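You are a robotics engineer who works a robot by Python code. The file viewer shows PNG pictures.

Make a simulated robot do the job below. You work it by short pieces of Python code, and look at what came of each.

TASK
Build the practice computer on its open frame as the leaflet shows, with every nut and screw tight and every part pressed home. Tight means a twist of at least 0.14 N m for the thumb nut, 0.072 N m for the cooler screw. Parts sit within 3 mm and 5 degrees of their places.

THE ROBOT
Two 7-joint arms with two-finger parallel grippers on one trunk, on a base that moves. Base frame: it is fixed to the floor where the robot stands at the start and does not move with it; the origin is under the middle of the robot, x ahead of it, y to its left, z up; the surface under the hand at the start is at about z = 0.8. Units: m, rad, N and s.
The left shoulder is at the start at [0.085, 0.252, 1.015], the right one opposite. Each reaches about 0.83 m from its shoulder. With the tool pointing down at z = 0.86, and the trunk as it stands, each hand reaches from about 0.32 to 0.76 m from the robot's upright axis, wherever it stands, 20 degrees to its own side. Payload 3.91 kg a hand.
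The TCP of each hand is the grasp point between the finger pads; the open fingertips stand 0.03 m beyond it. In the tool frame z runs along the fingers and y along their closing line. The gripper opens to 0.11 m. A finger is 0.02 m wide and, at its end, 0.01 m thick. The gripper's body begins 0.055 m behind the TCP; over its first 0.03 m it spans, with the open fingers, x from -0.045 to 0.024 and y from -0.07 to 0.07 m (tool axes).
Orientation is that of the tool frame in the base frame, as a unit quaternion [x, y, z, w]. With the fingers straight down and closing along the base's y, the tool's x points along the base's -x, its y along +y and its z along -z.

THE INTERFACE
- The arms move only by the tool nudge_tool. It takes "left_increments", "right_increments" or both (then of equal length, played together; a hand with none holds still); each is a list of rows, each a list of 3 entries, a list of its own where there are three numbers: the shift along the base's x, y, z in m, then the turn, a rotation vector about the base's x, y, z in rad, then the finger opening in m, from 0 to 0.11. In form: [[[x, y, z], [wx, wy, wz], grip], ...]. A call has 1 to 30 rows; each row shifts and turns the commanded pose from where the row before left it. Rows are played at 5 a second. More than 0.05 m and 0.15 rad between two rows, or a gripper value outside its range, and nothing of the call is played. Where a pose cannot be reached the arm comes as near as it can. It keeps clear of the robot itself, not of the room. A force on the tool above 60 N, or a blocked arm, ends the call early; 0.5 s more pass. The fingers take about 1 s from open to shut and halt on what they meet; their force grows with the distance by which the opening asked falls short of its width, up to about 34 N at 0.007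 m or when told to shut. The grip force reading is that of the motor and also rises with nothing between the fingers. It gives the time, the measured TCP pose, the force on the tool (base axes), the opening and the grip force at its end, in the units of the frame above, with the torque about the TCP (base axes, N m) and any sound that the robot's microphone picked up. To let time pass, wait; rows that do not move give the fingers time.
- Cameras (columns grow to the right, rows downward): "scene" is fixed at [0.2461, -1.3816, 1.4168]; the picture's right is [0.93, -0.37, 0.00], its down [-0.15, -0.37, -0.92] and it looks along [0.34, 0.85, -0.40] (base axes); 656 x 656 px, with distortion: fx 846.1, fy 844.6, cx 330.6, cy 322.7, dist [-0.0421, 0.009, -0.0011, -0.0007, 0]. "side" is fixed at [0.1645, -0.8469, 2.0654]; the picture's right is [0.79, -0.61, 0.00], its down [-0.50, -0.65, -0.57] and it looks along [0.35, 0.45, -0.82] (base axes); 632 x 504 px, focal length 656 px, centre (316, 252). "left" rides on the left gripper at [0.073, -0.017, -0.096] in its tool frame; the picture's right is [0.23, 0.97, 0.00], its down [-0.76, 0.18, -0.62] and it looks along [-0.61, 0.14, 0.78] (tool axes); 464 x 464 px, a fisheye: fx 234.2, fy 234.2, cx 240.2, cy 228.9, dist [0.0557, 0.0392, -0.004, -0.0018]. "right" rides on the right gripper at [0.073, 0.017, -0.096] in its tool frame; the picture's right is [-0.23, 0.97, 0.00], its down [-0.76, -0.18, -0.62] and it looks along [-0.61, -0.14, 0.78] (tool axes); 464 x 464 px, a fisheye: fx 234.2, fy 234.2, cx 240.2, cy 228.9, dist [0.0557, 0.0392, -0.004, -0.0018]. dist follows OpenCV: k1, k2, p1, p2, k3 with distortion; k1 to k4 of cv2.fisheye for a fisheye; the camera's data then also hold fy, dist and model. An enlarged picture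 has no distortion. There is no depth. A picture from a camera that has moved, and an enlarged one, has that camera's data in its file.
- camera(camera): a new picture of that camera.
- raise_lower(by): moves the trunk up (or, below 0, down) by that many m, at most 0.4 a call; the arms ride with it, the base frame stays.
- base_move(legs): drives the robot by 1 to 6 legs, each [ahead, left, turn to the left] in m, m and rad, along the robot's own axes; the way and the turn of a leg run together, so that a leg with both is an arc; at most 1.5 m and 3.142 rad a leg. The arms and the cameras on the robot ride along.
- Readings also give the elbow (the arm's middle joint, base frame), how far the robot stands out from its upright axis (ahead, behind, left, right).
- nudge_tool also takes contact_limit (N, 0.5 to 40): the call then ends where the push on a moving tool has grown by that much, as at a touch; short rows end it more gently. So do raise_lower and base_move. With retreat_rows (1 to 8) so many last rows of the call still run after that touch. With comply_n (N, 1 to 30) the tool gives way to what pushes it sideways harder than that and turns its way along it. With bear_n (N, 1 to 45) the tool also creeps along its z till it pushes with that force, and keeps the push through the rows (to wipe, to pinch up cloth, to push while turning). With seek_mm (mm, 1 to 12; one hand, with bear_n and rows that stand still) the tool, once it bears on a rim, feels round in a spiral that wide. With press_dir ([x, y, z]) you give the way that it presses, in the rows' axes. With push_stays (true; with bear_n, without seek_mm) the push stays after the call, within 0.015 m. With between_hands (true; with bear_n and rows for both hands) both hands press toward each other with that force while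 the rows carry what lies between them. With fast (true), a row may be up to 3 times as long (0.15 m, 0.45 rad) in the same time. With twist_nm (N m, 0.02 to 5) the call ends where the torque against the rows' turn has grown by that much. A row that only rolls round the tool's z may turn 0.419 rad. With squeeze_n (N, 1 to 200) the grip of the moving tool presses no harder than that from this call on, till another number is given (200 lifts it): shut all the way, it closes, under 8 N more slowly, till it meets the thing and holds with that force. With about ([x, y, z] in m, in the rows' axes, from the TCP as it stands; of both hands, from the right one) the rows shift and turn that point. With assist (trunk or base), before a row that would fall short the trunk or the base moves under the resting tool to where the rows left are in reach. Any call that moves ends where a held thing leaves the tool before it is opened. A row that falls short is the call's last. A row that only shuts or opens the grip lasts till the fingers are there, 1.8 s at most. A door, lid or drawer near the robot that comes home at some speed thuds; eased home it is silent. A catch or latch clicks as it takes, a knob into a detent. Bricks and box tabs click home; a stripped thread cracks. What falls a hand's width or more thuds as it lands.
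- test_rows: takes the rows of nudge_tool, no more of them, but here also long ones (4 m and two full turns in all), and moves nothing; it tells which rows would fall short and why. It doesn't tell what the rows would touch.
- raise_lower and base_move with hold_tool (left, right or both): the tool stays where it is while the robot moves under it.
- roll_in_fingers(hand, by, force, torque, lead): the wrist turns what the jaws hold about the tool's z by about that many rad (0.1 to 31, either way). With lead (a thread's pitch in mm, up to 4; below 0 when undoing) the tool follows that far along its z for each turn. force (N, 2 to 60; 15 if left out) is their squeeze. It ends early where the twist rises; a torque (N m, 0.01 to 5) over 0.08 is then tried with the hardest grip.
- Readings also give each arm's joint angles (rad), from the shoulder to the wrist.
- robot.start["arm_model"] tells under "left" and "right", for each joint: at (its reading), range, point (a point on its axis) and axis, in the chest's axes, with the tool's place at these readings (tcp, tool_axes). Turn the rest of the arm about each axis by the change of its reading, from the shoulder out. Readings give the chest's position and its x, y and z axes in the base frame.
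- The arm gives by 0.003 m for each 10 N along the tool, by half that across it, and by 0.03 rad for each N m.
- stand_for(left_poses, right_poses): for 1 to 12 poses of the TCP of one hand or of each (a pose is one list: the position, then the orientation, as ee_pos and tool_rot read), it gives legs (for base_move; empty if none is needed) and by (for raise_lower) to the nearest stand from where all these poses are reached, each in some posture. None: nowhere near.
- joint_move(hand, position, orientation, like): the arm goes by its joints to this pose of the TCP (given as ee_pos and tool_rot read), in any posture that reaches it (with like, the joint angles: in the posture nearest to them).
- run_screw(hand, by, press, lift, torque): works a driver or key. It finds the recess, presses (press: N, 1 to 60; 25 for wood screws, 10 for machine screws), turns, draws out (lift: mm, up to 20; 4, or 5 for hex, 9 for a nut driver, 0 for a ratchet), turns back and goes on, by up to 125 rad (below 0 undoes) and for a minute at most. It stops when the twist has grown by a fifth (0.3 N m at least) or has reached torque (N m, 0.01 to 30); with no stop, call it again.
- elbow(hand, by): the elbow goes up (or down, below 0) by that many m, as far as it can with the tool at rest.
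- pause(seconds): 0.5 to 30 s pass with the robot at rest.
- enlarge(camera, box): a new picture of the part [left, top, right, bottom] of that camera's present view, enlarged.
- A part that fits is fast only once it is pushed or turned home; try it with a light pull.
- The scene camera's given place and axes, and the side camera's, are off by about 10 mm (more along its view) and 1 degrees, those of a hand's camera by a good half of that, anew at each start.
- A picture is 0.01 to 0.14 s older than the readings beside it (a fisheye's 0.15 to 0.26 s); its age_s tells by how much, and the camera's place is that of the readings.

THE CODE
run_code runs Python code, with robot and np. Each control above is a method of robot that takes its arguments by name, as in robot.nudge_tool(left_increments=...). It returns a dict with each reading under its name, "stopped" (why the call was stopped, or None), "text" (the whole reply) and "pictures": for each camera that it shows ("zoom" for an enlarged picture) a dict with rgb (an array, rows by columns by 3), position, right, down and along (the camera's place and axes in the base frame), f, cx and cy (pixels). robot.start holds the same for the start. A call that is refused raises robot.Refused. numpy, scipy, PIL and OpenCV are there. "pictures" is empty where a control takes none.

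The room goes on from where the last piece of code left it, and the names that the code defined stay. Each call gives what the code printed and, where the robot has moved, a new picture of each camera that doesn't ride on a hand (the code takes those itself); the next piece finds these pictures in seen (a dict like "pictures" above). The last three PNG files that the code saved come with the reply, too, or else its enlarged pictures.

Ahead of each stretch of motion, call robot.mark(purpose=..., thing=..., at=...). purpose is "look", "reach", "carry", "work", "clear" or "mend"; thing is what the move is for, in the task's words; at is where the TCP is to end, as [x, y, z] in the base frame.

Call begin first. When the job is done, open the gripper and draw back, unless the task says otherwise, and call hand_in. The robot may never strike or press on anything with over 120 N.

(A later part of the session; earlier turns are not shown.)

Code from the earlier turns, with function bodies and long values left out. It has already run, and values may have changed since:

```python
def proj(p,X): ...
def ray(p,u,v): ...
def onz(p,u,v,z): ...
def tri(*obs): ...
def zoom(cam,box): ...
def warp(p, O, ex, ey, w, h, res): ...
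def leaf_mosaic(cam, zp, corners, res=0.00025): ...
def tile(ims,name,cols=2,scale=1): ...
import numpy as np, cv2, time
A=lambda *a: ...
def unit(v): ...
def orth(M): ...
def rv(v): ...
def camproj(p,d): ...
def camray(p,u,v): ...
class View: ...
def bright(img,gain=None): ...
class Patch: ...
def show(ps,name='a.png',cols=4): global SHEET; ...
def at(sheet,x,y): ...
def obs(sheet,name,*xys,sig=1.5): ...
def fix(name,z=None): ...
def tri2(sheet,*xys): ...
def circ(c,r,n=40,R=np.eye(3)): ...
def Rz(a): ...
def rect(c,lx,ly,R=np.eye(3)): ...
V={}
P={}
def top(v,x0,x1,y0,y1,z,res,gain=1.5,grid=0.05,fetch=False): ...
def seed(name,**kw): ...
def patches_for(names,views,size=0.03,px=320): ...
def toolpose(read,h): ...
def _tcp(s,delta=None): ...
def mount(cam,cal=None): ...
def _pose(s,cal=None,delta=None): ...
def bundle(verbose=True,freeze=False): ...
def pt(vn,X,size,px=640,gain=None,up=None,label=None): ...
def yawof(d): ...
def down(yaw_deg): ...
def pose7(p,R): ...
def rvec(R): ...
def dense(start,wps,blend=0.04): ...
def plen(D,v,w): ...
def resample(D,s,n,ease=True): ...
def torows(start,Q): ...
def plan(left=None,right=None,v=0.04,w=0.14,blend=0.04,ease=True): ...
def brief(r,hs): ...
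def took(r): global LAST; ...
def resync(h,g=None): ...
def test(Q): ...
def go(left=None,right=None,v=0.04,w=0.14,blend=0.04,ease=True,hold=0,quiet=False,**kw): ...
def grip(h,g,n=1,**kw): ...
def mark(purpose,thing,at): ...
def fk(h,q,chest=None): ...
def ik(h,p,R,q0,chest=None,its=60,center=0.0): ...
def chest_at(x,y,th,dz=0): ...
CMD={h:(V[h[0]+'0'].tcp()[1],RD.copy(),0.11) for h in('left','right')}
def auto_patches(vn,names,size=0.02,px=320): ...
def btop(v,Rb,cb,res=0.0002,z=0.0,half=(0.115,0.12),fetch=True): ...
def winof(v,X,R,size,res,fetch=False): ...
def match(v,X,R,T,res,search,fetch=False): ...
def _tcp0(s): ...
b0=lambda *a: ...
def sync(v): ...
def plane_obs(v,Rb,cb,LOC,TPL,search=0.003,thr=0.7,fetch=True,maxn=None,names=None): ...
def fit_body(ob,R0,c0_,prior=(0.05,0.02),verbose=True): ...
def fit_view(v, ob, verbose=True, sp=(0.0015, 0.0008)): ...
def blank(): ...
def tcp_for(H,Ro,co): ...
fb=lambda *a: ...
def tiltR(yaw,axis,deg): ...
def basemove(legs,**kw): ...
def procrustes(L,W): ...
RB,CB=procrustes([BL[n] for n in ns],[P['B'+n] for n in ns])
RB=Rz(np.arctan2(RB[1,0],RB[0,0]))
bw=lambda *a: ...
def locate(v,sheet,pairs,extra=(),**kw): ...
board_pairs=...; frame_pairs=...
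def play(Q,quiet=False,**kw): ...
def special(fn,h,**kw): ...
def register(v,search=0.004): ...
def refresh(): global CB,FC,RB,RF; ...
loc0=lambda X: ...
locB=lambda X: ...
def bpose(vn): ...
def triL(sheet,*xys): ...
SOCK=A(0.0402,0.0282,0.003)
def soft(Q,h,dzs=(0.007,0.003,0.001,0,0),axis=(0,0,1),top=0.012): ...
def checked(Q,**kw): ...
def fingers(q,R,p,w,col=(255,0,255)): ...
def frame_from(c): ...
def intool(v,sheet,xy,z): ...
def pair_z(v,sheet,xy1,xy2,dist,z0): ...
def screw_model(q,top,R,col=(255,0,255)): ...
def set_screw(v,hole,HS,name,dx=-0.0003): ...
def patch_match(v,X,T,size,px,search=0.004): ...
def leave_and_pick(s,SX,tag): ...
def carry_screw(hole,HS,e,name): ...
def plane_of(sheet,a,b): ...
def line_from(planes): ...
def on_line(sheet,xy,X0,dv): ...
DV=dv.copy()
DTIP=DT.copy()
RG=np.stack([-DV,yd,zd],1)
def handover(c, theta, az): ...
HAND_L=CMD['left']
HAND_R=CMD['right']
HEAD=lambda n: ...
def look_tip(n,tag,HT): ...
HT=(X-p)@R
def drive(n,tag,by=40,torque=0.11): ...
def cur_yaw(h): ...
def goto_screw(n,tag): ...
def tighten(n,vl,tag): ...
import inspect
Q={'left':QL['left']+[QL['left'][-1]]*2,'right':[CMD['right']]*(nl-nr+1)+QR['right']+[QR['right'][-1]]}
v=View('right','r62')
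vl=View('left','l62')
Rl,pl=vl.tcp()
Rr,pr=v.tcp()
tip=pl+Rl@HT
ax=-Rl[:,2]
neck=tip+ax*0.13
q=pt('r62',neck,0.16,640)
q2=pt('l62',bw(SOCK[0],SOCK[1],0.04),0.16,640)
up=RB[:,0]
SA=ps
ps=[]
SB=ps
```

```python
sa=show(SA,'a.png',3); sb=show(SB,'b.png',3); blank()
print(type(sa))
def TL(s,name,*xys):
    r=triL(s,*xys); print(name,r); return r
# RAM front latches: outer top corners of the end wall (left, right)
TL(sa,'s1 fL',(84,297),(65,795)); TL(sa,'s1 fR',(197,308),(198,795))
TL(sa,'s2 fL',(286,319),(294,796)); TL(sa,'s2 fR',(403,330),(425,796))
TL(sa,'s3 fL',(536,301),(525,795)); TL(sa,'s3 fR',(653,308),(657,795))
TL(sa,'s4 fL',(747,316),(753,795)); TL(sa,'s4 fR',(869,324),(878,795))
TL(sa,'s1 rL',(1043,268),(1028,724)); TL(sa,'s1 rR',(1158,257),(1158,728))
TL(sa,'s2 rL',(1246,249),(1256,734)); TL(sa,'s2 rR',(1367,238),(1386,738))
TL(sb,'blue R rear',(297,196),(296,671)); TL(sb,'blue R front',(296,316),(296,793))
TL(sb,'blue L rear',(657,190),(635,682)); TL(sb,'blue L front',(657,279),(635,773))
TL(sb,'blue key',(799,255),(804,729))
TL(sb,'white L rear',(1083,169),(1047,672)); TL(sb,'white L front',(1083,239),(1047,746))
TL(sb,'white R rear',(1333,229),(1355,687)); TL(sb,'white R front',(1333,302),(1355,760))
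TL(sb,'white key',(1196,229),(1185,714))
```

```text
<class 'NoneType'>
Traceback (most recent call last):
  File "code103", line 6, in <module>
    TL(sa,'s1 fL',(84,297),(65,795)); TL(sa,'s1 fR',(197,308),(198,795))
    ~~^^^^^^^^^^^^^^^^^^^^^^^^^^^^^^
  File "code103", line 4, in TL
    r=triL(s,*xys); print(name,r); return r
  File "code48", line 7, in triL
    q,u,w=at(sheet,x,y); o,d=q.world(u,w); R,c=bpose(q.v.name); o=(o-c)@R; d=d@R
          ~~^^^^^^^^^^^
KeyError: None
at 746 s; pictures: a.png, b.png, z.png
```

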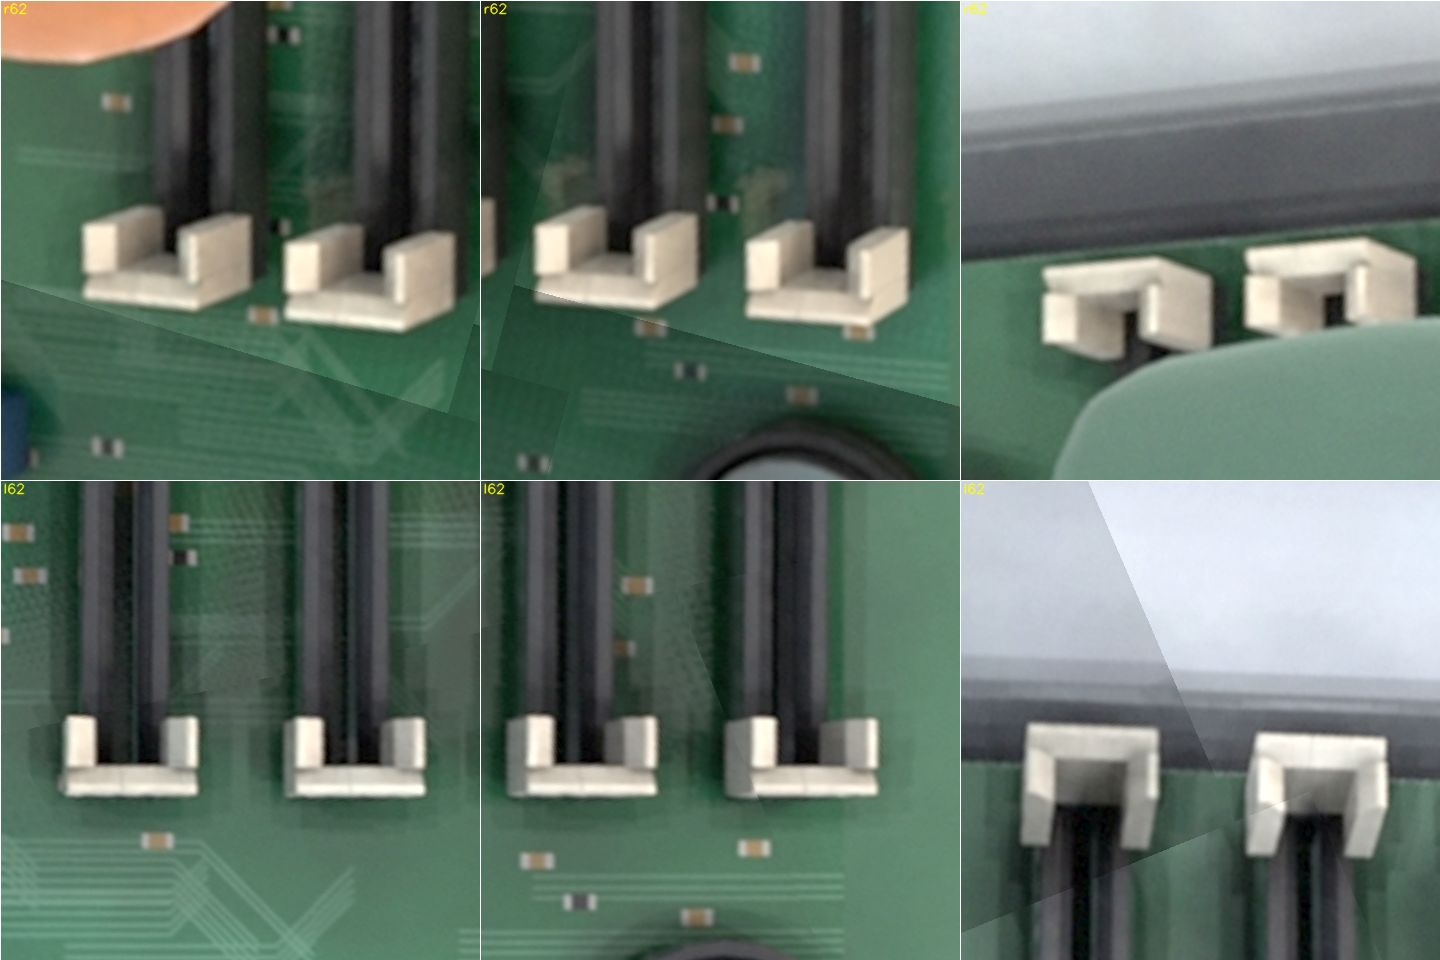

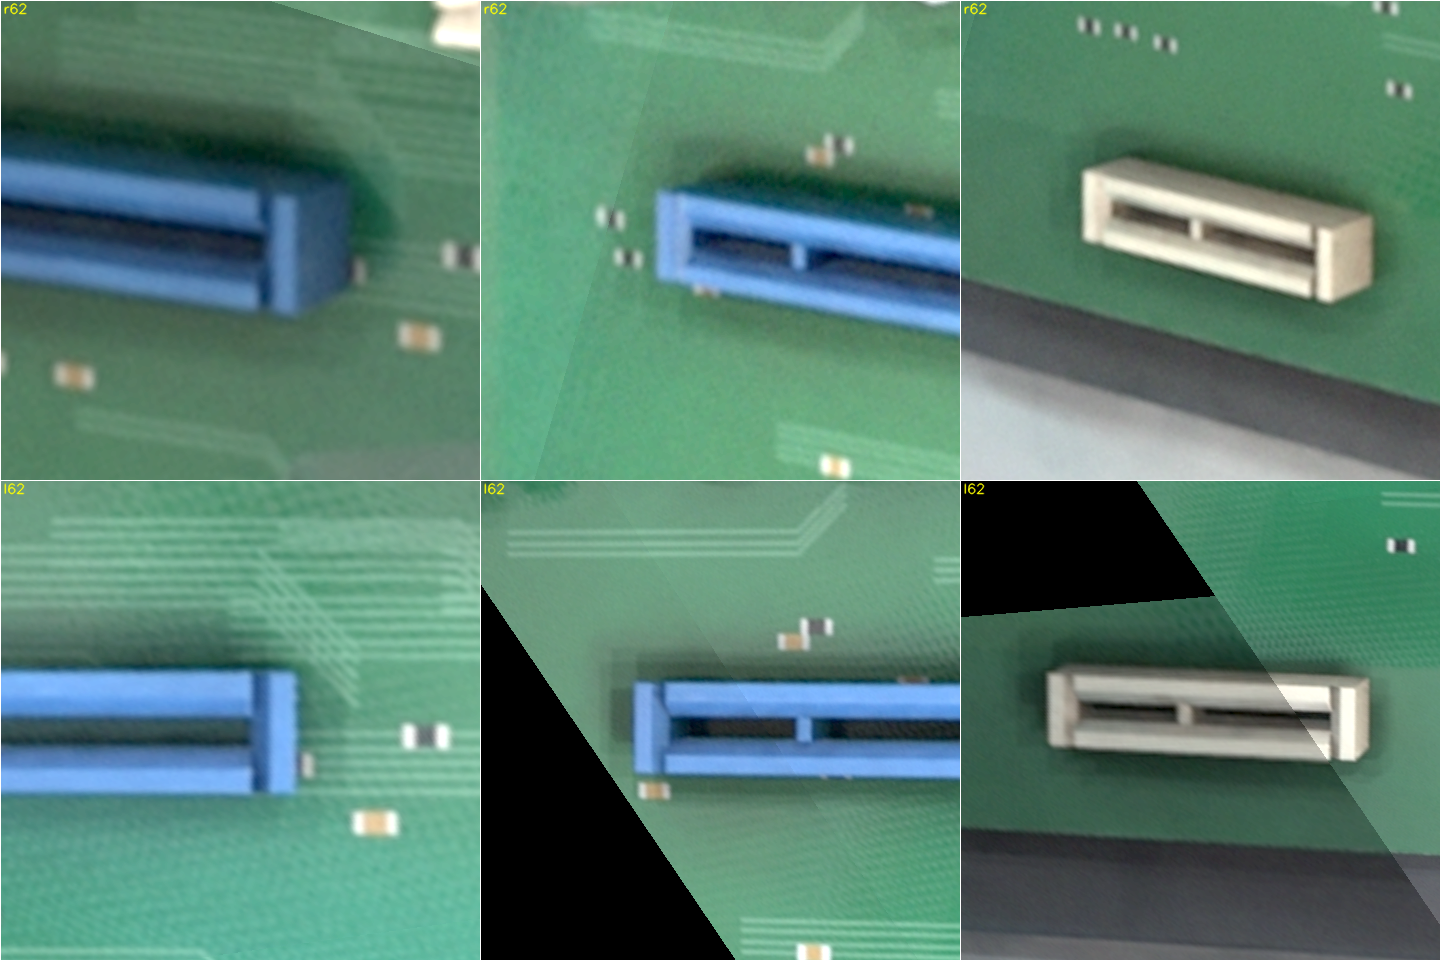

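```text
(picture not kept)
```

```python
sa='a.png'; sb='b.png'
TL(sa,'s1 fL',(84,297),(65,795)); TL(sa,'s1 fR',(197,308),(198,795))
TL(sa,'s2 fL',(286,319),(294,796)); TL(sa,'s2 fR',(403,330),(425,796))
TL(sa,'s3 fL',(536,301),(525,795)); TL(sa,'s3 fR',(653,308),(657,795))
TL(sa,'s4 fL',(747,316),(753,795)); TL(sa,'s4 fR',(869,324),(878,795))
TL(sa,'s1 rL',(1043,268),(1028,724)); TL(sa,'s1 rR',(1158,257),(1158,728))
TL(sa,'s2 rL',(1246,249),(1256,734)); TL(sa,'s2 rR',(1367,238),(1386,738))
TL(sb,'blue R rear',(297,196),(296,671)); TL(sb,'blue R front',(296,316),(296,793))
TL(sb,'blue L rear',(657,190),(635,682)); TL(sb,'blue L front',(657,279),(635,773))
TL(sb,'blue key',(799,255),(804,729))
TL(sb,'white L rear',(1083,169),(1047,672)); TL(sb,'white L front',(1083,239),(1047,746))
TL(sb,'white R rear',(1333,229),(1355,687)); TL(sb,'white R front',(1333,302),(1355,760))
TL(sb,'white key',(1196,229),(1185,714))
```

```text
Traceback (most recent call last):
  File "code104", line 2, in <module>
    TL(sa,'s1 fL',(84,297),(65,795)); TL(sa,'s1 fR',(197,308),(198,795))
    ~~^^^^^^^^^^^^^^^^^^^^^^^^^^^^^^
  File "code103", line 4, in TL
    r=triL(s,*xys); print(name,r); return r
  File "code48", line 7, in triL
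    q,u,w=at(sheet,x,y); o,d=q.world(u,w); R,c=bpose(q.v.name); o=(o-c)@R; d=d@R
          ~~^^^^^^^^^^^
KeyError: 'a.png'
at 746 s; pictures: none, as the robot has not moved
```

```python
sa='a'; sb='b'
def TL(s,name,*xys):
    print(name,end=' '); return triL(s,*xys)
TL(sa,'s1 fL',(84,297),(65,795)); TL(sa,'s1 fR',(197,308),(198,795))
TL(sa,'s2 fL',(286,319),(294,796)); TL(sa,'s2 fR',(403,330),(425,796))
TL(sa,'s3 fL',(536,301),(525,795)); TL(sa,'s3 fR',(653,308),(657,795))
TL(sa,'s4 fL',(747,316),(753,795)); TL(sa,'s4 fR',(869,324),(878,795))
TL(sa,'s1 rL',(1043,268),(1028,724)); TL(sa,'s1 rR',(1158,257),(1158,728))
TL(sa,'s2 rL',(1246,249),(1256,734)); TL(sa,'s2 rR',(1367,238),(1386,738))
TL(sb,'blue R rear',(297,196),(296,671)); TL(sb,'blue R front',(296,316),(296,793))
TL(sb,'blue L rear',(657,190),(635,682)); TL(sb,'blue L front',(657,279),(635,773))
TL(sb,'blue key',(799,255),(804,729))
TL(sb,'white L rear',(1083,169),(1047,672)); TL(sb,'white L front',(1083,239),(1047,746))
TL(sb,'white R rear',(1333,229),(1355,687)); TL(sb,'white R front',(1333,302),(1355,760))
TL(sb,'white key',(1196,229),(1185,714))
up=RB[:,0]
ps=[]
for vn in ['r62','l62']:
    for X,s in [(bw(0.046,-0.045,0.006),0.04),(bw(0.046,-0.085,0.006),0.04),(bw(0.107,-0.085,0.016),0.04)]:
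        ps.append(pt(vn,X,s,480,up=up,gain=2))
show(ps,'a.png',3)
ps=[pt('l62',bw(SOCK[0]+sx*0.026,SOCK[1]+sy*0.026,0.048),0.03,480,up=up,gain=1.6) for sx,sy in [(1,1),(1,-1),(-1,1),(-1,-1)]]
ps+=[pt('r62',bw(SOCK[0]+sx*0.026,SOCK[1]+sy*0.026,0.048),0.03,480,up=up,gain=1.6) for sx,sy in [(1,1),(1,-1)]]
show([ps[0],ps[1],ps[4],ps[2],ps[3],ps[5]],'b.png',3)
```

```text
s1 fL [-33.2 -30.4  16.4] [0.1, 0.1]
s1 fR [-33.1 -41.4  16.7] [0.2, 0.2]
s2 fL [-33.3 -49.5  16.3] [0.0, 0.0]
s2 fR [-33.2 -60.4  16.8] [0.1, 0.1]
s3 fL [-33.3 -68.5  16.5] [0.0, 0.0]
s3 fR [-33.2 -79.4  16.9] [0.1, 0.1]
s4 fL [-33.2 -87.7  16.6] [0.1, 0.1]
s4 fR [-33.1 -98.4  16.7] [0.1, 0.1]
s1 rL [105.6 -30.6  16.9] [0.1, 0.1]
s1 rR [105.7 -41.4  16.7] [0.0, 0.0]
s2 rL [105.7 -49.6  16.6] [0.1, 0.1]
s2 rR [105.7 -60.5  16.5] [0.0, 0.0]
blue R rear [-46.  -15.5   6.9] [0.0, 0.0]
blue R front [-53.6 -15.5   7. ] [0.0, 0.0]
blue L rear [-45.9  75.8   7. ] [0.0, 0.0]
blue L front [-53.6  75.8   7. ] [0.0, 0.0]
blue key [-49.8  61.4   5.7] [0.0, 0.0]
white L rear [-90.9  76.1   6.6] [0.0, 0.0]
white L front [-98.8  76.3   6.6] [0.1, 0.1]
white R rear [-91.   42.9   6.3] [0.0, 0.0]
white R front [-98.8  42.8   6.4] [0.0, 0.0]
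white key [-94.8  61.2   5.9] [0.0, 0.0]
at 746 s; pictures: a.png, b.png
```

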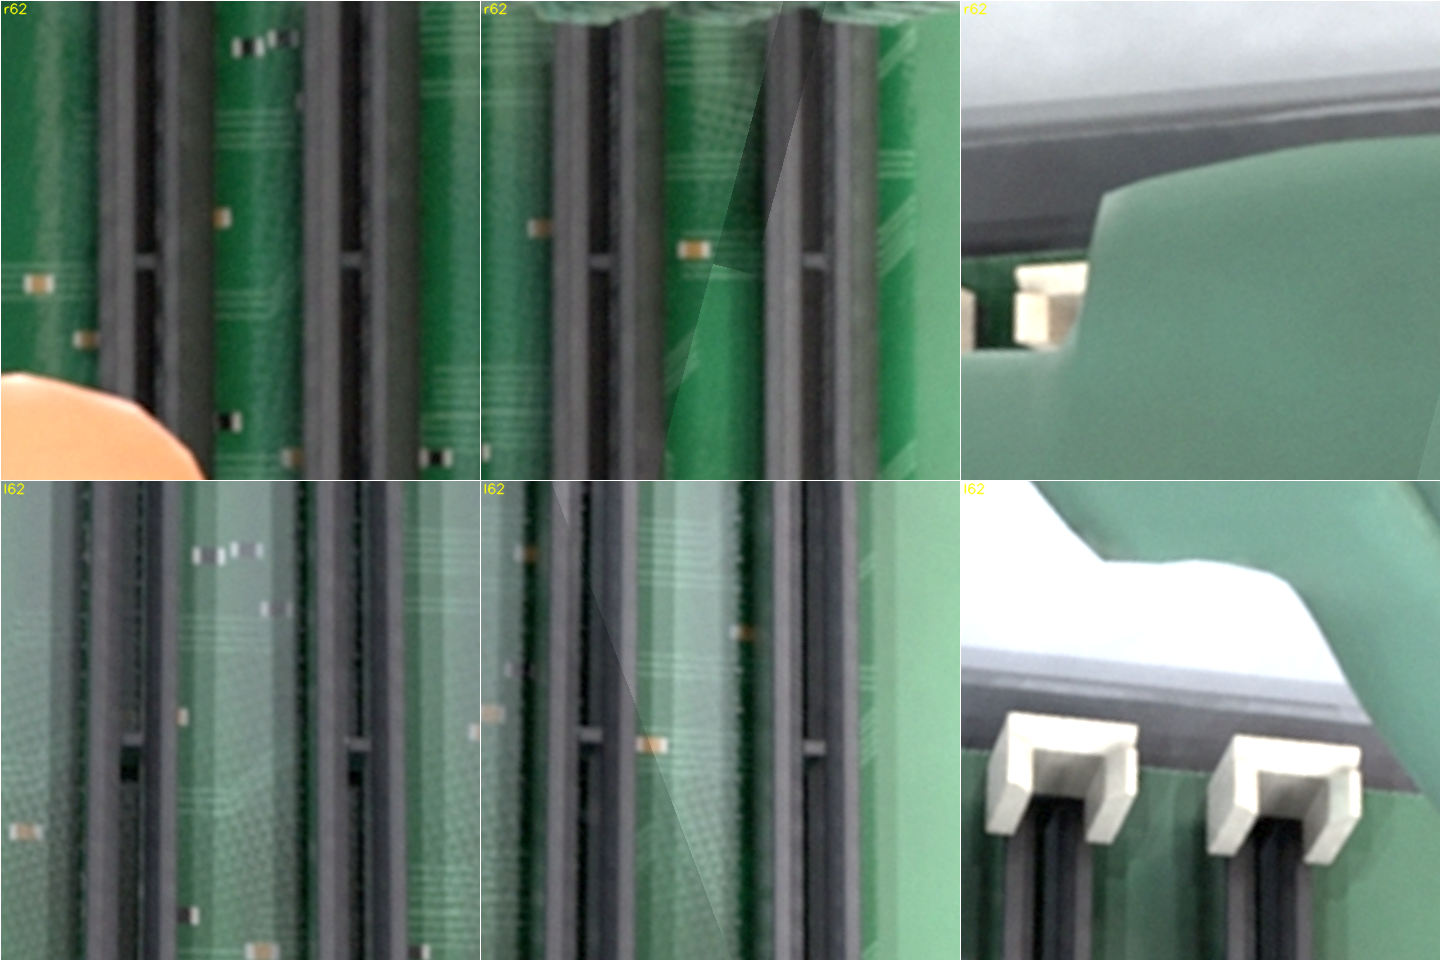

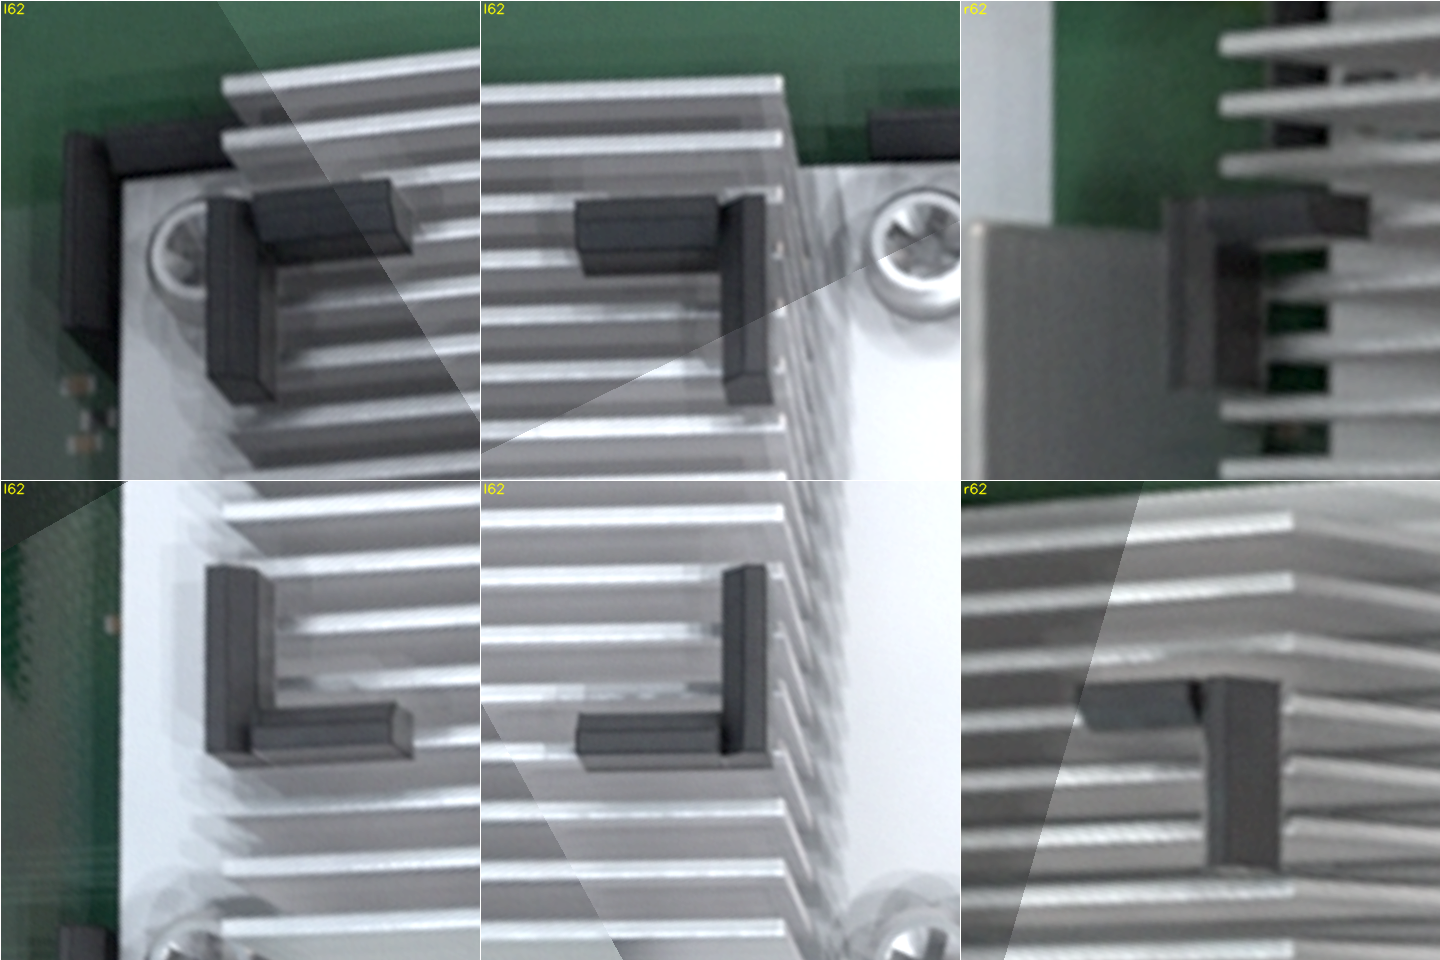

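```python
TL('a','key1',(146,261),(132,739)); TL('a','key2',(351,260),(357,744)); TL('a','key3',(599,262),(590,735)); TL('a','key4',(815,261),(814,747))
TL('b','clip RL outer',(207,199),(1166,199)); TL('b','clip RL end',(207,376),(1171,388))
TL('b','clip RR outer',(764,197),(1219,677)); TL('b','fin RR corner',(781,77),(1291,515)); TL('b','fin RL corner',(224,77),(1221,36))
def onB(s,xy,z):
    q,u,w=at(s,*xy); X=q.onplane(u,w,bw(0,0,z),RB[:,2]); return np.round(1000*(X-CB)@RB,1)
for z in [0.048,0.049,0.050]:
    print(z,[onB('b',xy,z) for xy in [(207,199),(764,197),(207,752),(764,752)]])
RAMY=[-0.0359,-0.05495,-0.07395,-0.0930]; RAMX=0.03625
BLUE=dict(x=-0.0498,y0=-0.0155,y1=0.0758,z=0.007,key=0.0614); WHITE=dict(x=-0.09485,y0=0.04285,y1=0.0762,z=0.0065,key=0.0613)
Rl,pl=V['l62'].tcp(); Rr,pr=V['r62'].tcp()
tip=pl+Rl@HT; ax=-Rl[:,2]; neck=tip+ax*0.13
print('neck in right tool',Rr.T@(neck-pr),'axis in right tool',Rr.T@ax)
```

```text
key1 [ 44.3 -36.    5.6] [0.0, 0.0]
key2 [ 44.3 -54.9   5.4] [0.0, 0.0]
key3 [ 44.2 -74.1   5.7] [0.0, 0.0]
key4 [ 44.2 -93.2   5.5] [0.0, 0.0]
clip RL outer [68.8 56.  49.1] [0.0, 0.0]
clip RL end [57.  56.1 48.7] [0.1, 0.1]
clip RR outer [68.5 -0.6 49.7] [0.2, 0.2]
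fin RR corner [79.3 -1.4 43.2] [0.1, 0.1]
fin RL corner [79.5 56.6 43.3] [0.0, 0.0]
0.048 [array([69.2, 56.4, 48. ]), array([69. , -0.6, 48. ]), array([12.3, 56.3, 48. ]), array([12.1, -0.6, 48. ])]
0.049 [array([68.8, 56.1, 49. ]), array([68.6, -0.6, 49. ]), array([12.1, 56.1, 49. ]), array([11.9, -0.6, 49. ])]
0.05 [array([68.4, 55.8, 50. ]), array([68.2, -0.7, 50. ]), array([11.9, 55.8, 50. ]), array([11.7, -0.7, 50. ])]
neck in right tool [ 0.0017 -0.0034  0.0826] axis in right tool [ 0.9999  0.0076 -0.0082]
at 746 s; pictures: none, as the robot has not moved
```

```python
q=pt('r62',neck-ax*0.03,0.14,900,up=ax); q.line([tip,tip+ax*0.206],closed=False); q.dots([neck,tip])
show([q],'a.png',1)
```

```text
at 746 s; pictures: a.png
```

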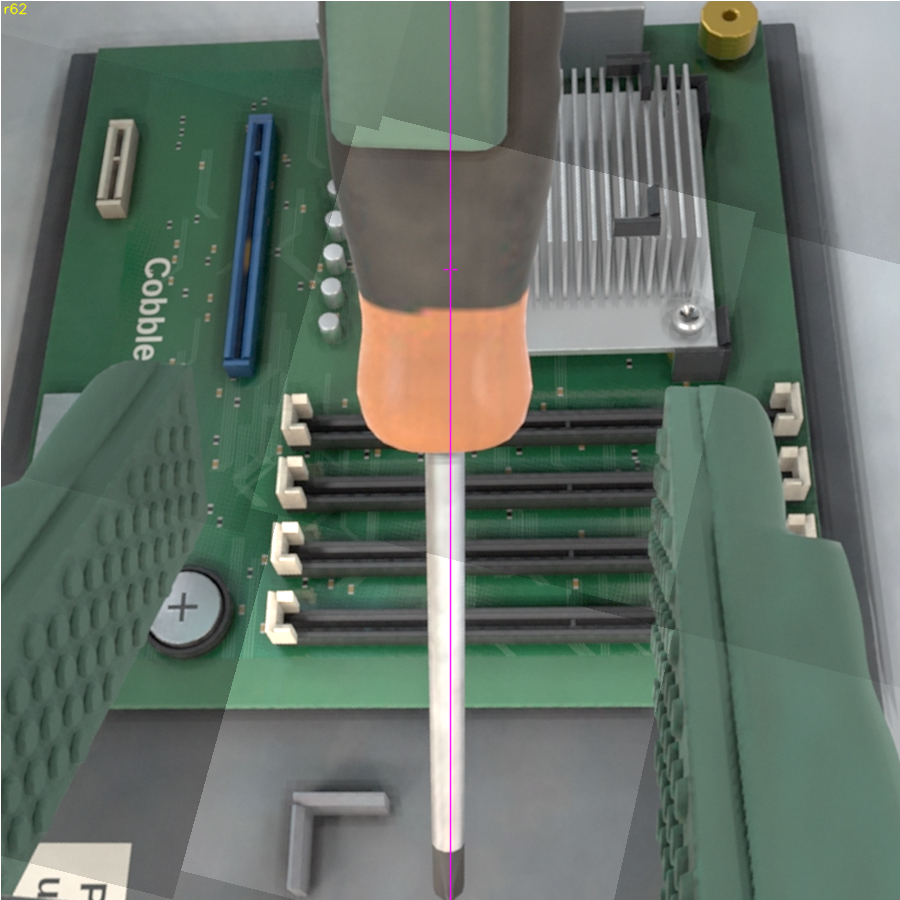

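```python
tR=pr+Rr@A(0.001,-0.0040,0.0615)+A(0.0003,0,0.0)
mark('reach','screwdriver',tR)
Rh=HAND_R[1]
Q=plan(right=[(tR-0.012*Rh[:,2],Rh,0.05)],v=0.025)
Q=soft(Q,'right',dzs=(0.006,0.002,0),axis=-Rh[:,2])
r=play(Q)
r=grip('right',0.0)
print(r['left_wrist_force'],r['right_wrist_force'])
```

```text
t=747.6 stopped=None
 right p=[ 0.5861 -0.2024  1.0091] dcmd(mm)=[-2.4 -2.7 -0.9] drot(mrad)=[-2.  5. -2.] F=[0.3, -0.6, 0.0] M=[0.03, 0.0, 0.01] w=0.0497 gf=0.1 q=[ 2.44  0.97 -1.6   1.94  2.45 -0.97  2.3 ]
 | right joints allow a turn about the tool's z of: [1.047, -5.585]
t=748.4 stopped=None
 right p=[ 0.5865 -0.2022  1.0088] dcmd(mm)=[-2.  -2.5 -1.2] drot(mrad)=[-4.  2. -5.] F=[3.2, 0.1, -0.4] M=[0.01, 0.05, -0.02] w=0.0274 gf=33.6 q=[ 2.44  0.97 -1.6   1.94  2.45 -0.97  2.3 ]
 | left_mean force: [-1.44, -0.12, -0.91] | right_mean force: [1.32, -0.13, -0.2] | right joints allow a turn about the tool's z of: [1.047, -5.585]
[-3.2, 0.1, -1.1] [3.2, 0.1, -0.4]
at 748 s; pictures: scene, side
```

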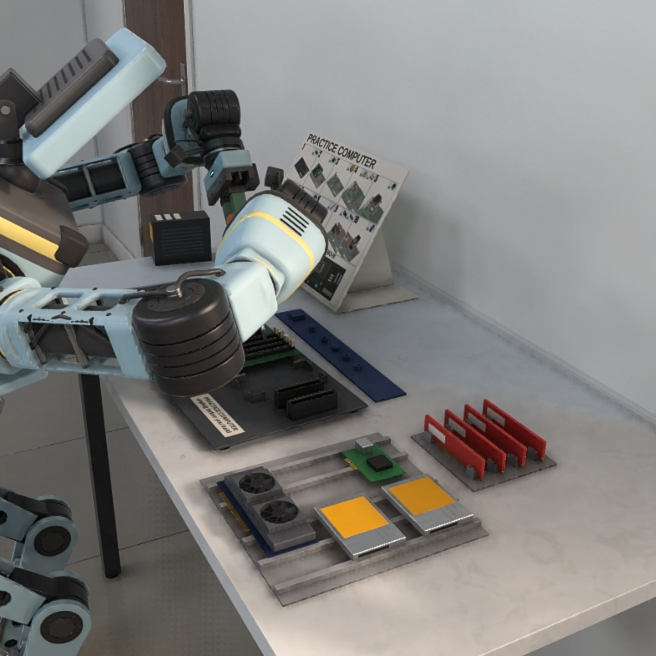

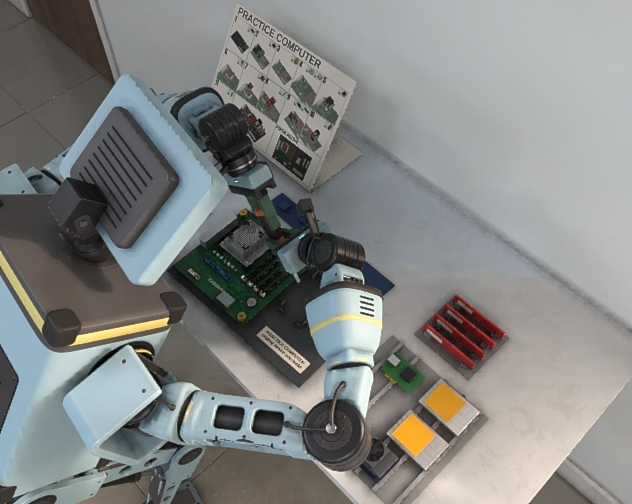

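```python
v=View('right','r63'); vl=View('left','l63')
for vn in ['r63','l63']:
    try: fit_view(V[vn],board_pairs(V[vn])+frame_pairs(V[vn]))
    except Exception as e: print(vn,e)
Rl,pl=V['l63'].tcp(); Rr,pr=V['r63'].tcp()
tip=pl+Rl@HT; ax=-Rl[:,2]
DT_R=Rr.T@(tip-pr); DA_R=Rr.T@ax; print('tip in right tool',DT_R,'axis',DA_R)
View('side','d63'); View('scene','c63')
ps=[pt('r63',tip+ax*0.1,0.16,480),pt('d63',P['fanhub'],0.4,480),pt('c63',P['fanhub'],0.4,480),pt('l0',P['fanhub'],0.09,480),pt('d0',P['fanhub'],0.3,480),pt('c0',P['fanhub'],0.3,480)]
ps[0].line([tip,tip+ax*0.206],closed=False)
show(ps,'a.png',3)
print(P['fanhub'],P['fanFL'],P['fanRR'])
```

```text
r63 n 10 median mm 0.04 out 0 delta [-0.2  0.1  0.2 -0.1 -1.4  0.1] tcp [ 0.5871 -0.2028  1.0083] err vs cmd [-1.41 -3.1  -1.71] [-2.5  2.9 -5.1]
l63 n 38 median mm 0.05 out 0 delta [ 3.2  0.4  1.1 -0.6 -1.3  0.4] tcp [ 0.583  -0.1517  1.0426] err vs cmd [-0.65 -1.97 -1.08] [ 4.8  2.  -3.8]
tip in right tool [-0.1265 -0.0004  0.0236] axis [ 0.9999  0.0082 -0.0099]
[0.7098 0.2299 0.8136] [0.6826 0.2525 0.8145] [0.7368 0.208  0.815 ]
at 748 s; pictures: a.png
```

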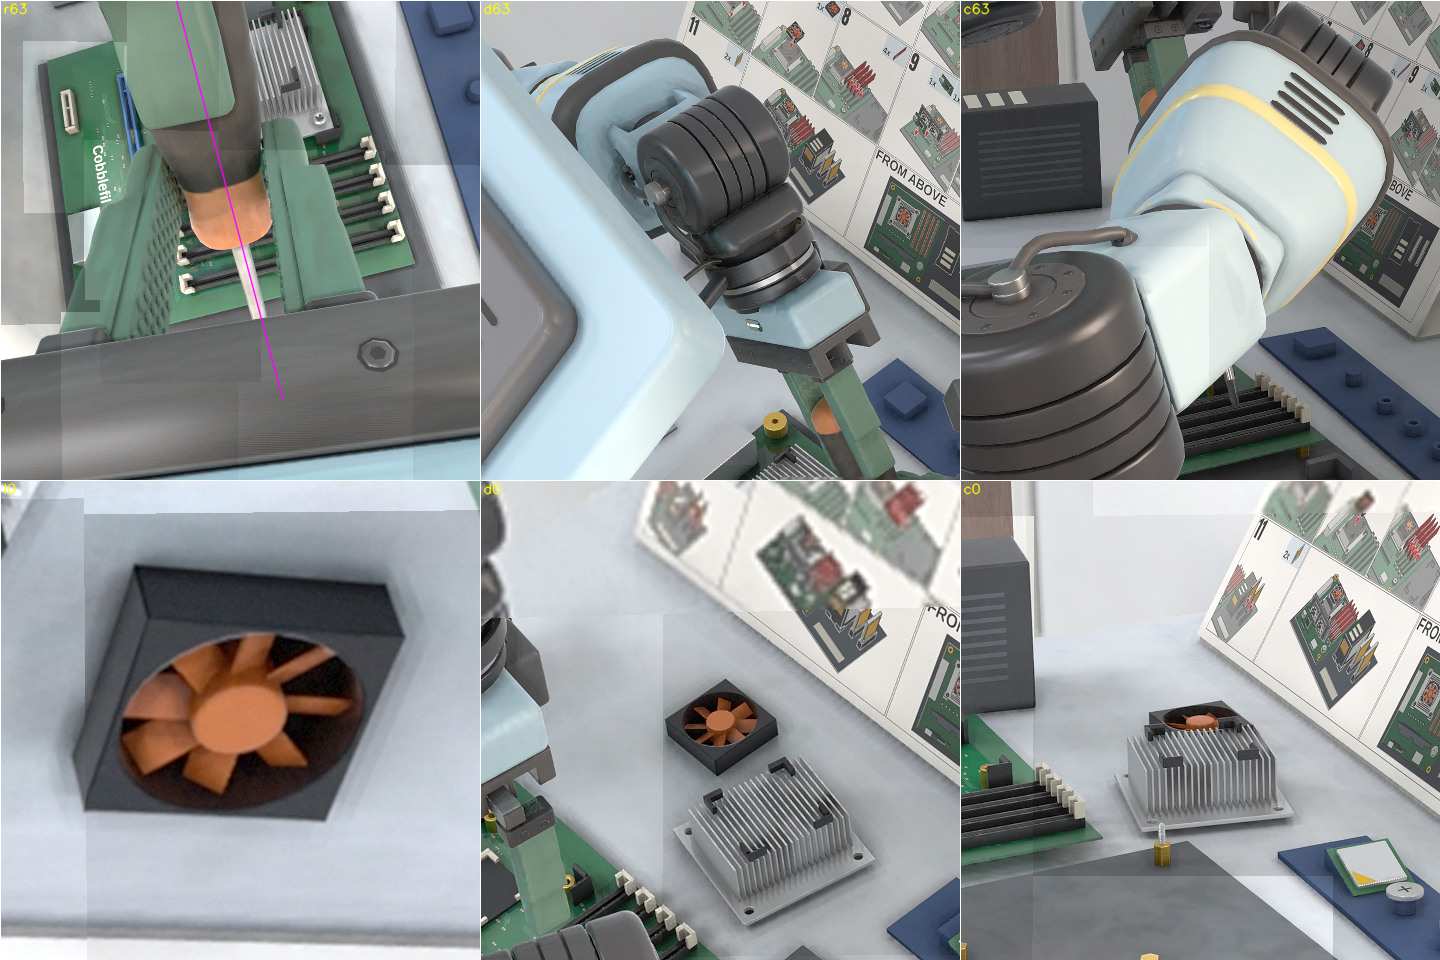

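```python
pL,RL_,_=CMD['left']
back=pL-0.085*RL_[:,2]
mark('clear','screwdriver',back)
r=grip('left',0.05)
r=go(left=[(back,RL_,0.06)],v=0.035)
# put-down pose
a0=RG@DA_R; a1=-unit(DV); Rput=rv(unit(np.cross(a0,a1))*np.arcsin(np.linalg.norm(np.cross(a0,a1))))@RG
pput=A(DTIP)-Rput@DT_R; print(pput,np.round(Rput,3))
pR,RR_,_=CMD['right']
Rmid=rv(0.5*rvec(Rput@RR_.T))@RR_
Q=plan(right=[(A(0.60,-0.45,1.02),Rmid,0.0),(pput+A(0,0.02,0.11),Rput,0.0),(pput+A(0,0,0.012+0.004),Rput,0.0)],v=0.045,w=0.14,blend=0.05)
Q=soft(Q,'right',dzs=(0.007,0.003,0.001,0))
for p,R,g in Q['right']: print(np.round(p,3),'tip',np.round(p+R@DT_R,3),'end',np.round(p+R@(DT_R+0.206*DA_R),3))
print(test(Q)['text'][:200])
```

```text
t=749.2 stopped=None
 left p=[ 0.5847 -0.15    1.0437] dcmd(mm)=[ 1.1 -0.2  0. ] drot(mrad)=[3. 3. 2.] F=[-1.2, -0.1, 0.0] M=[0.03, -0.02, -0.02] w=0.0501 gf=0.1 q=[ 2.25  0.26 -1.1   1.7  -1.42  1.44 -1.56]
 | left_mean force: [-1.57, 0.03, -0.28] | right_mean force: [1.88, 0.16, 0.15] | left joints allow a turn about the tool's z of: [1.396, -4.887]
t=750.8 stopped=None
 left p=[ 0.5811 -0.1025  1.1135] dcmd(mm)=[ 0.9 -1.2  0.1] drot(mrad)=[3. 1. 2.] F=[1.0, -0.2, -0.8] M=[-0.01, 0.0, 0.02] w=0.0599 gf=0.1 q=[ 2.35  0.33 -1.01  1.66 -1.28  1.56 -1.59]
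 | left joints allow a turn about the tool's z of: [1.396, -4.887]
[ 0.574  -0.7621  0.8352] [[-0.991 -0.125 -0.053]
 [-0.125  0.992 -0.006]
 [ 0.053  0.    -0.999]]
[ 0.589 -0.215  1.011] tip [ 0.599 -0.27   0.895] end [ 0.581 -0.151  1.062]
[ 0.591 -0.245  1.012] tip [ 0.611 -0.303  0.899] end [ 0.574 -0.181  1.06 ]
[ 0.592 -0.283  1.013] tip [ 0.626 -0.344  0.905] end [ 0.566 -0.219  1.057]
[ 0.594 -0.322  1.015] tip [ 0.641 -0.382  0.912] end [ 0.558 -0.259  1.054]
[ 0.596 -0.36   1.016] tip [ 0.655 -0.419  0.919] end [ 0.55 -0.3   1.05]
[ 0.598 -0.398  1.018] tip [ 0.669 -0.455  0.927] end [ 0.544 -0.342  1.046]
[ 0.599 -0.437  1.018] tip [ 0.681 -0.489  0.934] end [ 0.537 -0.386  1.039]
[ 0.597 -0.478  1.012] tip [ 0.69  -0.524  0.936] end [ 0.529 -0.434  1.028]
[ 0.594 -0.521  1.002] tip [ 0.696 -0.559  0.934] end [ 0.521 -0.484  1.012]
[ 0.59  -0.563  0.991] tip [ 0.699 -0.593  0.931] end [ 0.513 -0.534  0.995]
[ 0.586 -0.605  0.98 ] tip [ 0.702 -0.626  0.927] end [ 0.506 -0.584  0.979]
[ 0.582 -0.648  0.969] tip [ 0.702 -0.658  0.924] end [ 0.501 -0.636  0.963]
[ 0.579 -0.69   0.959] tip [ 0.701 -0.689  0.92 ] end [ 0.497 -0.687  0.947]
[ 0.575 -0.729  0.94 ] tip [ 0.699 -0.718  0.907] end [ 0.495 -0.734  0.924]
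[ 0.574 -0.751  0.903] tip [ 0.698 -0.736  0.872] end [ 0.494 -0.76   0.885]
[ 0.574 -0.758  0.868] tip [ 0.698 -0.743  0.838] end [ 0.494 -0.767  0.851]
[ 0.574 -0.762  0.851] tip [ 0.698 -0.747  0.821] end [ 0.494 -0.771  0.834]
[ 0.574 -0.762  0.846] tip [ 0.698 -0.747  0.816] end [ 0.494 -0.771  0.829]
[ 0.574 -0.762  0.842] tip [ 0.698 -0.747  0.812] end [ 0.494 -0.771  0.825]
[ 0.574 -0.762  0.84 ] tip [ 0.698 -0.747  0.81 ] end [ 0.494 -0.771  0.823]
[ 0.574 -0.762  0.839] tip [ 0.698 -0.747  0.809] end [ 0.494 -0.771  0.822]
test 21 rows: every row is in reach
every row is in reach
at 751 s; pictures: scene, side
```

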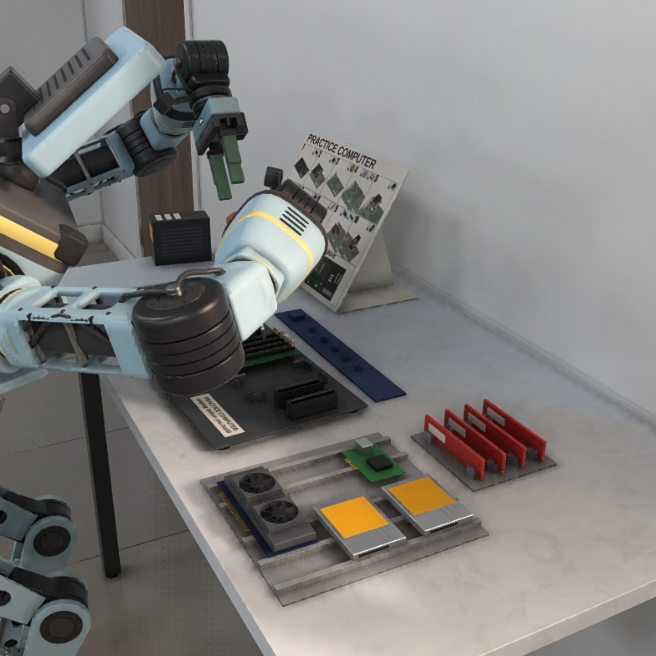

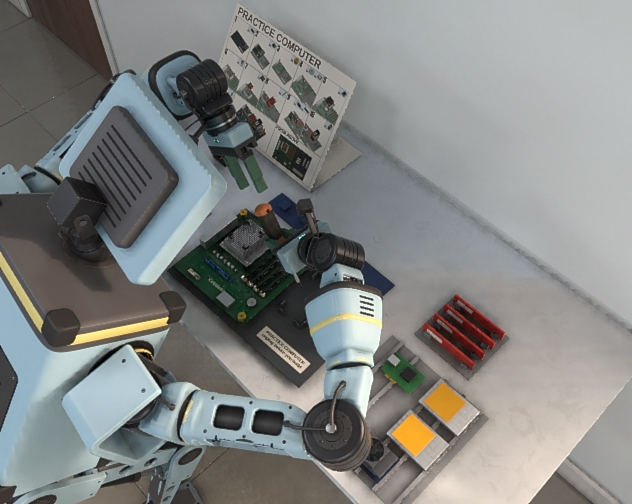

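```python
mark('carry','screwdriver',pput)
r=play(Q)
r=go(right=[(pput+A(0,0,-0.003),Rput,0.0)],v=0.002,ease=False,contact_limit=2.0)
print(CMD['right'][0],pput)
v=View('right','r64'); Rr,pr=v.tcp(); print(pr)
q=pt('r64',pr+Rr@A(0,0,0.02),0.2,640); q.line([pr+Rr@DT_R,pr+Rr@(DT_R+0.206*DA_R)],closed=False)
View('scene','c64'); q2=pt('c64',pr+A(0.03,0,-0.02),0.25,640)
show([q,q2],'a.png',2)
```

```text
t=755.3 stopped=None
 right p=[ 0.5734 -0.7632  0.8362] dcmd(mm)=[-0.6 -1.1 -3. ] drot(mrad)=[ 0.  7. -7.] F=[-0.3, 0.3, 0.2] M=[0.01, 0.04, -0.01] w=0.0273 gf=34.2 q=[ 2.42  1.37 -1.87  1.13  1.62 -1.59 -0.37]
 | right joints allow a turn about the tool's z of: [3.316, -2.618]
t=756.4 stopped=stopped in row 3 (right hand): the force on the tool changed by as much as was asked; the commanded pose now lies on the row's line, as far along as the tool got
 right p=[ 0.5723 -0.7632  0.8348] dcmd(mm)=[-1.7 -1.1 -0.1] drot(mrad)=[ 0.  7. -7.] F=[-0.1, 0.0, -0.1] M=[0.01, 0.01, -0.01] w=0.0273 gf=34.0 q=[ 2.41  1.37 -1.87  1.13  1.62 -1.59 -0.37]
 | right joints allow a turn about the tool's z of: [3.316, -2.618] | stopped in row 3 (right hand): the force on the tool changed by as much as was asked; the commanded pose now lies on the row's line, as far along as the tool got
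[ 0.574  -0.7621  0.8349] [ 0.574  -0.7621  0.8352]
[ 0.5725 -0.7627  0.8356]
at 756 s; pictures: scene, side, a.png
```

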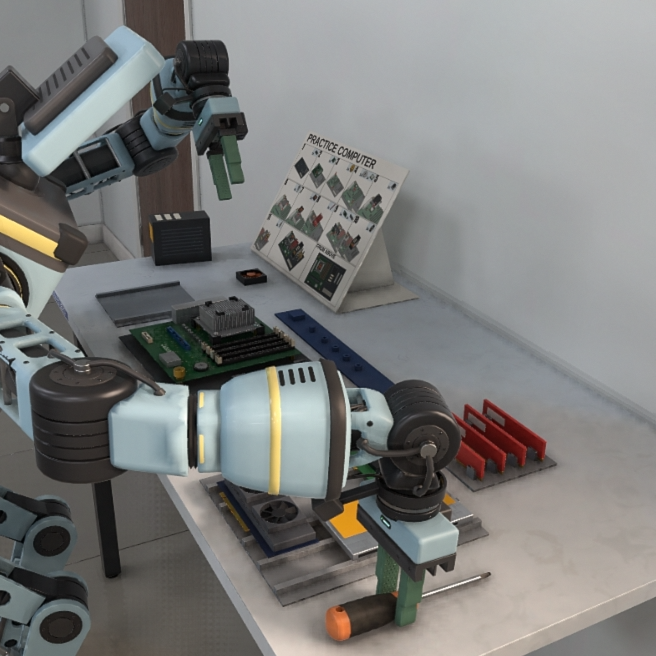

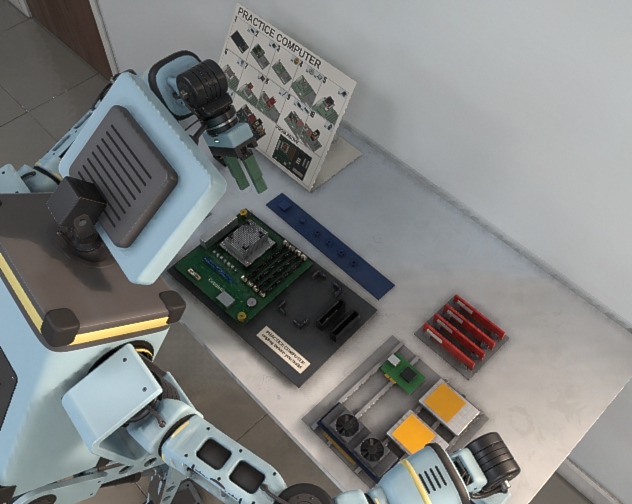

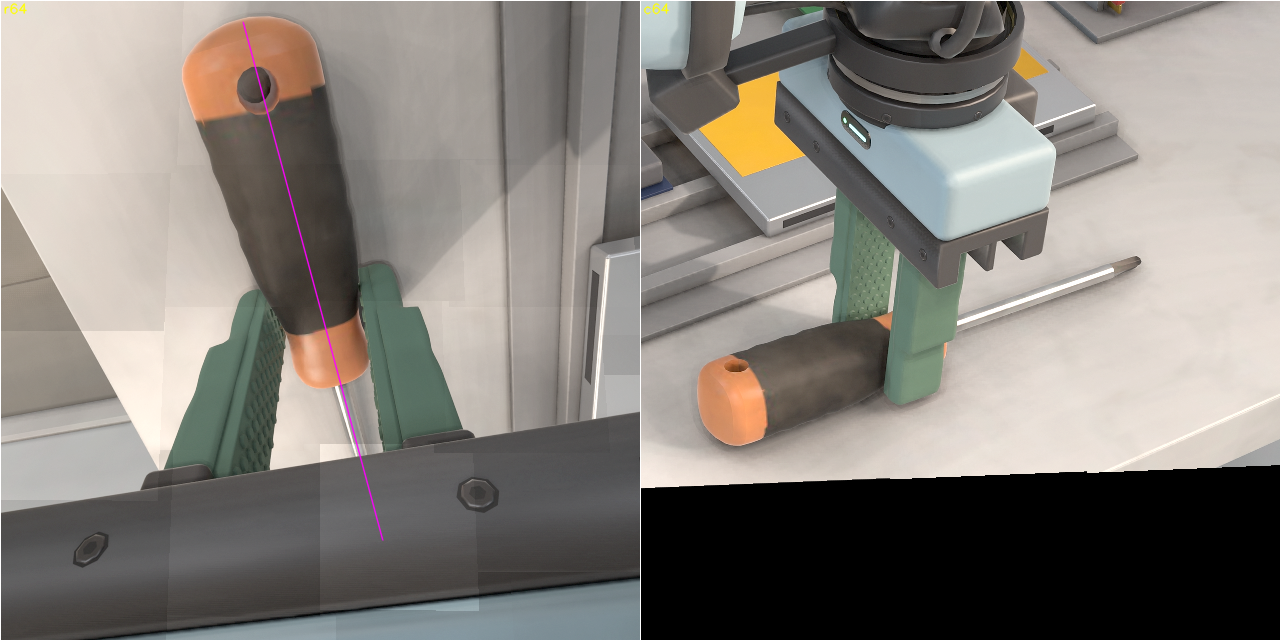

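```python
WAITR=A(0.66,-0.53,0.96)
mark('clear','screwdriver',WAITR)
p,R,_=CMD['right']
r=grip('right',0.042)
Q=plan(right=[(p+A(0,0,0.05),R,0.042),(p+A(0.01,0.04,0.11),R,0.04),(WAITR,down(-85),0.03)],v=0.04,w=0.14,blend=0.03)
r=checked(Q)
FANP=A(0.7098,0.2301,0.8147)
pre=FANP+A(0,0,0.0305+0.03)
mark('reach','fan',pre)
Q=plan(left=[(A(0.66,0.14,1.0),down(5.5),0.075),(pre+A(0,0,0.012),down(5.5),0.075)],v=0.045,blend=0.06)
Q=soft(Q,'left')
r=checked(Q)
v=View('left','l65'); View('right','r65'); View('scene','c65'); View('side','d65')
q=pt('l65',FANP,0.12,640,gain=1.5); q.line(rect(FANP,0.05,0.05,Rz(np.radians(5.5))))
q2=pt('c65',A(DTIP)-0.1*A(DV),0.28,640); q2.line([A(DTIP),A(DTIP)-0.206*A(DV)],closed=False)
show([q,q2],'a.png',2)
```

```text
t=757.3 stopped=None
 right p=[ 0.5723 -0.7632  0.8348] dcmd(mm)=[-1.7 -1.1 -0.1] drot(mrad)=[ 0.  7. -7.] F=[-0.2, -0.7, 0.0] M=[0.0, 0.02, 0.01] w=0.0426 gf=0.1 q=[ 2.41  1.37 -1.87  1.13  1.62 -1.59 -0.37]
 | left_mean force: [0.33, 0.05, -0.24] | right_mean force: [-0.06, 0.04, 0.08] | right joints allow a turn about the tool's z of: [3.316, -2.618]
test 16 rows: every row is in reach
t=761.0 stopped=None
 right p=[ 0.659  -0.5289  0.9624] dcmd(mm)=[-1.   1.1  2.4] drot(mrad)=[ 1.  1. -4.] F=[-0.8, -0.2, -0.1] M=[-0.01, -0.03, 0.02] w=0.0304 gf=0.0 q=[ 2.57  1.08 -1.73  1.47  1.74 -1.78  1.88]
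 | right joints allow a turn about the tool's z of: [1.047, -4.887]
test 17 rows: every row is in reach
t=764.4 stopped=None
 left p=[0.7104 0.2308 0.8768] dcmd(mm)=[0.6 0.7 1.6] drot(mrad)=[4. 0. 0.] F=[-0.2, -0.5, -0.3] M=[-0.01, 0.0, -0.03] w=0.0746 gf=0.1 q=[ 2.24  0.82 -1.54  1.47 -1.54  1.66 -2.4 ]
 | left joints allow a turn about the tool's z of: [0.524, -5.411]
at 764 s; pictures: scene, side, a.png
```

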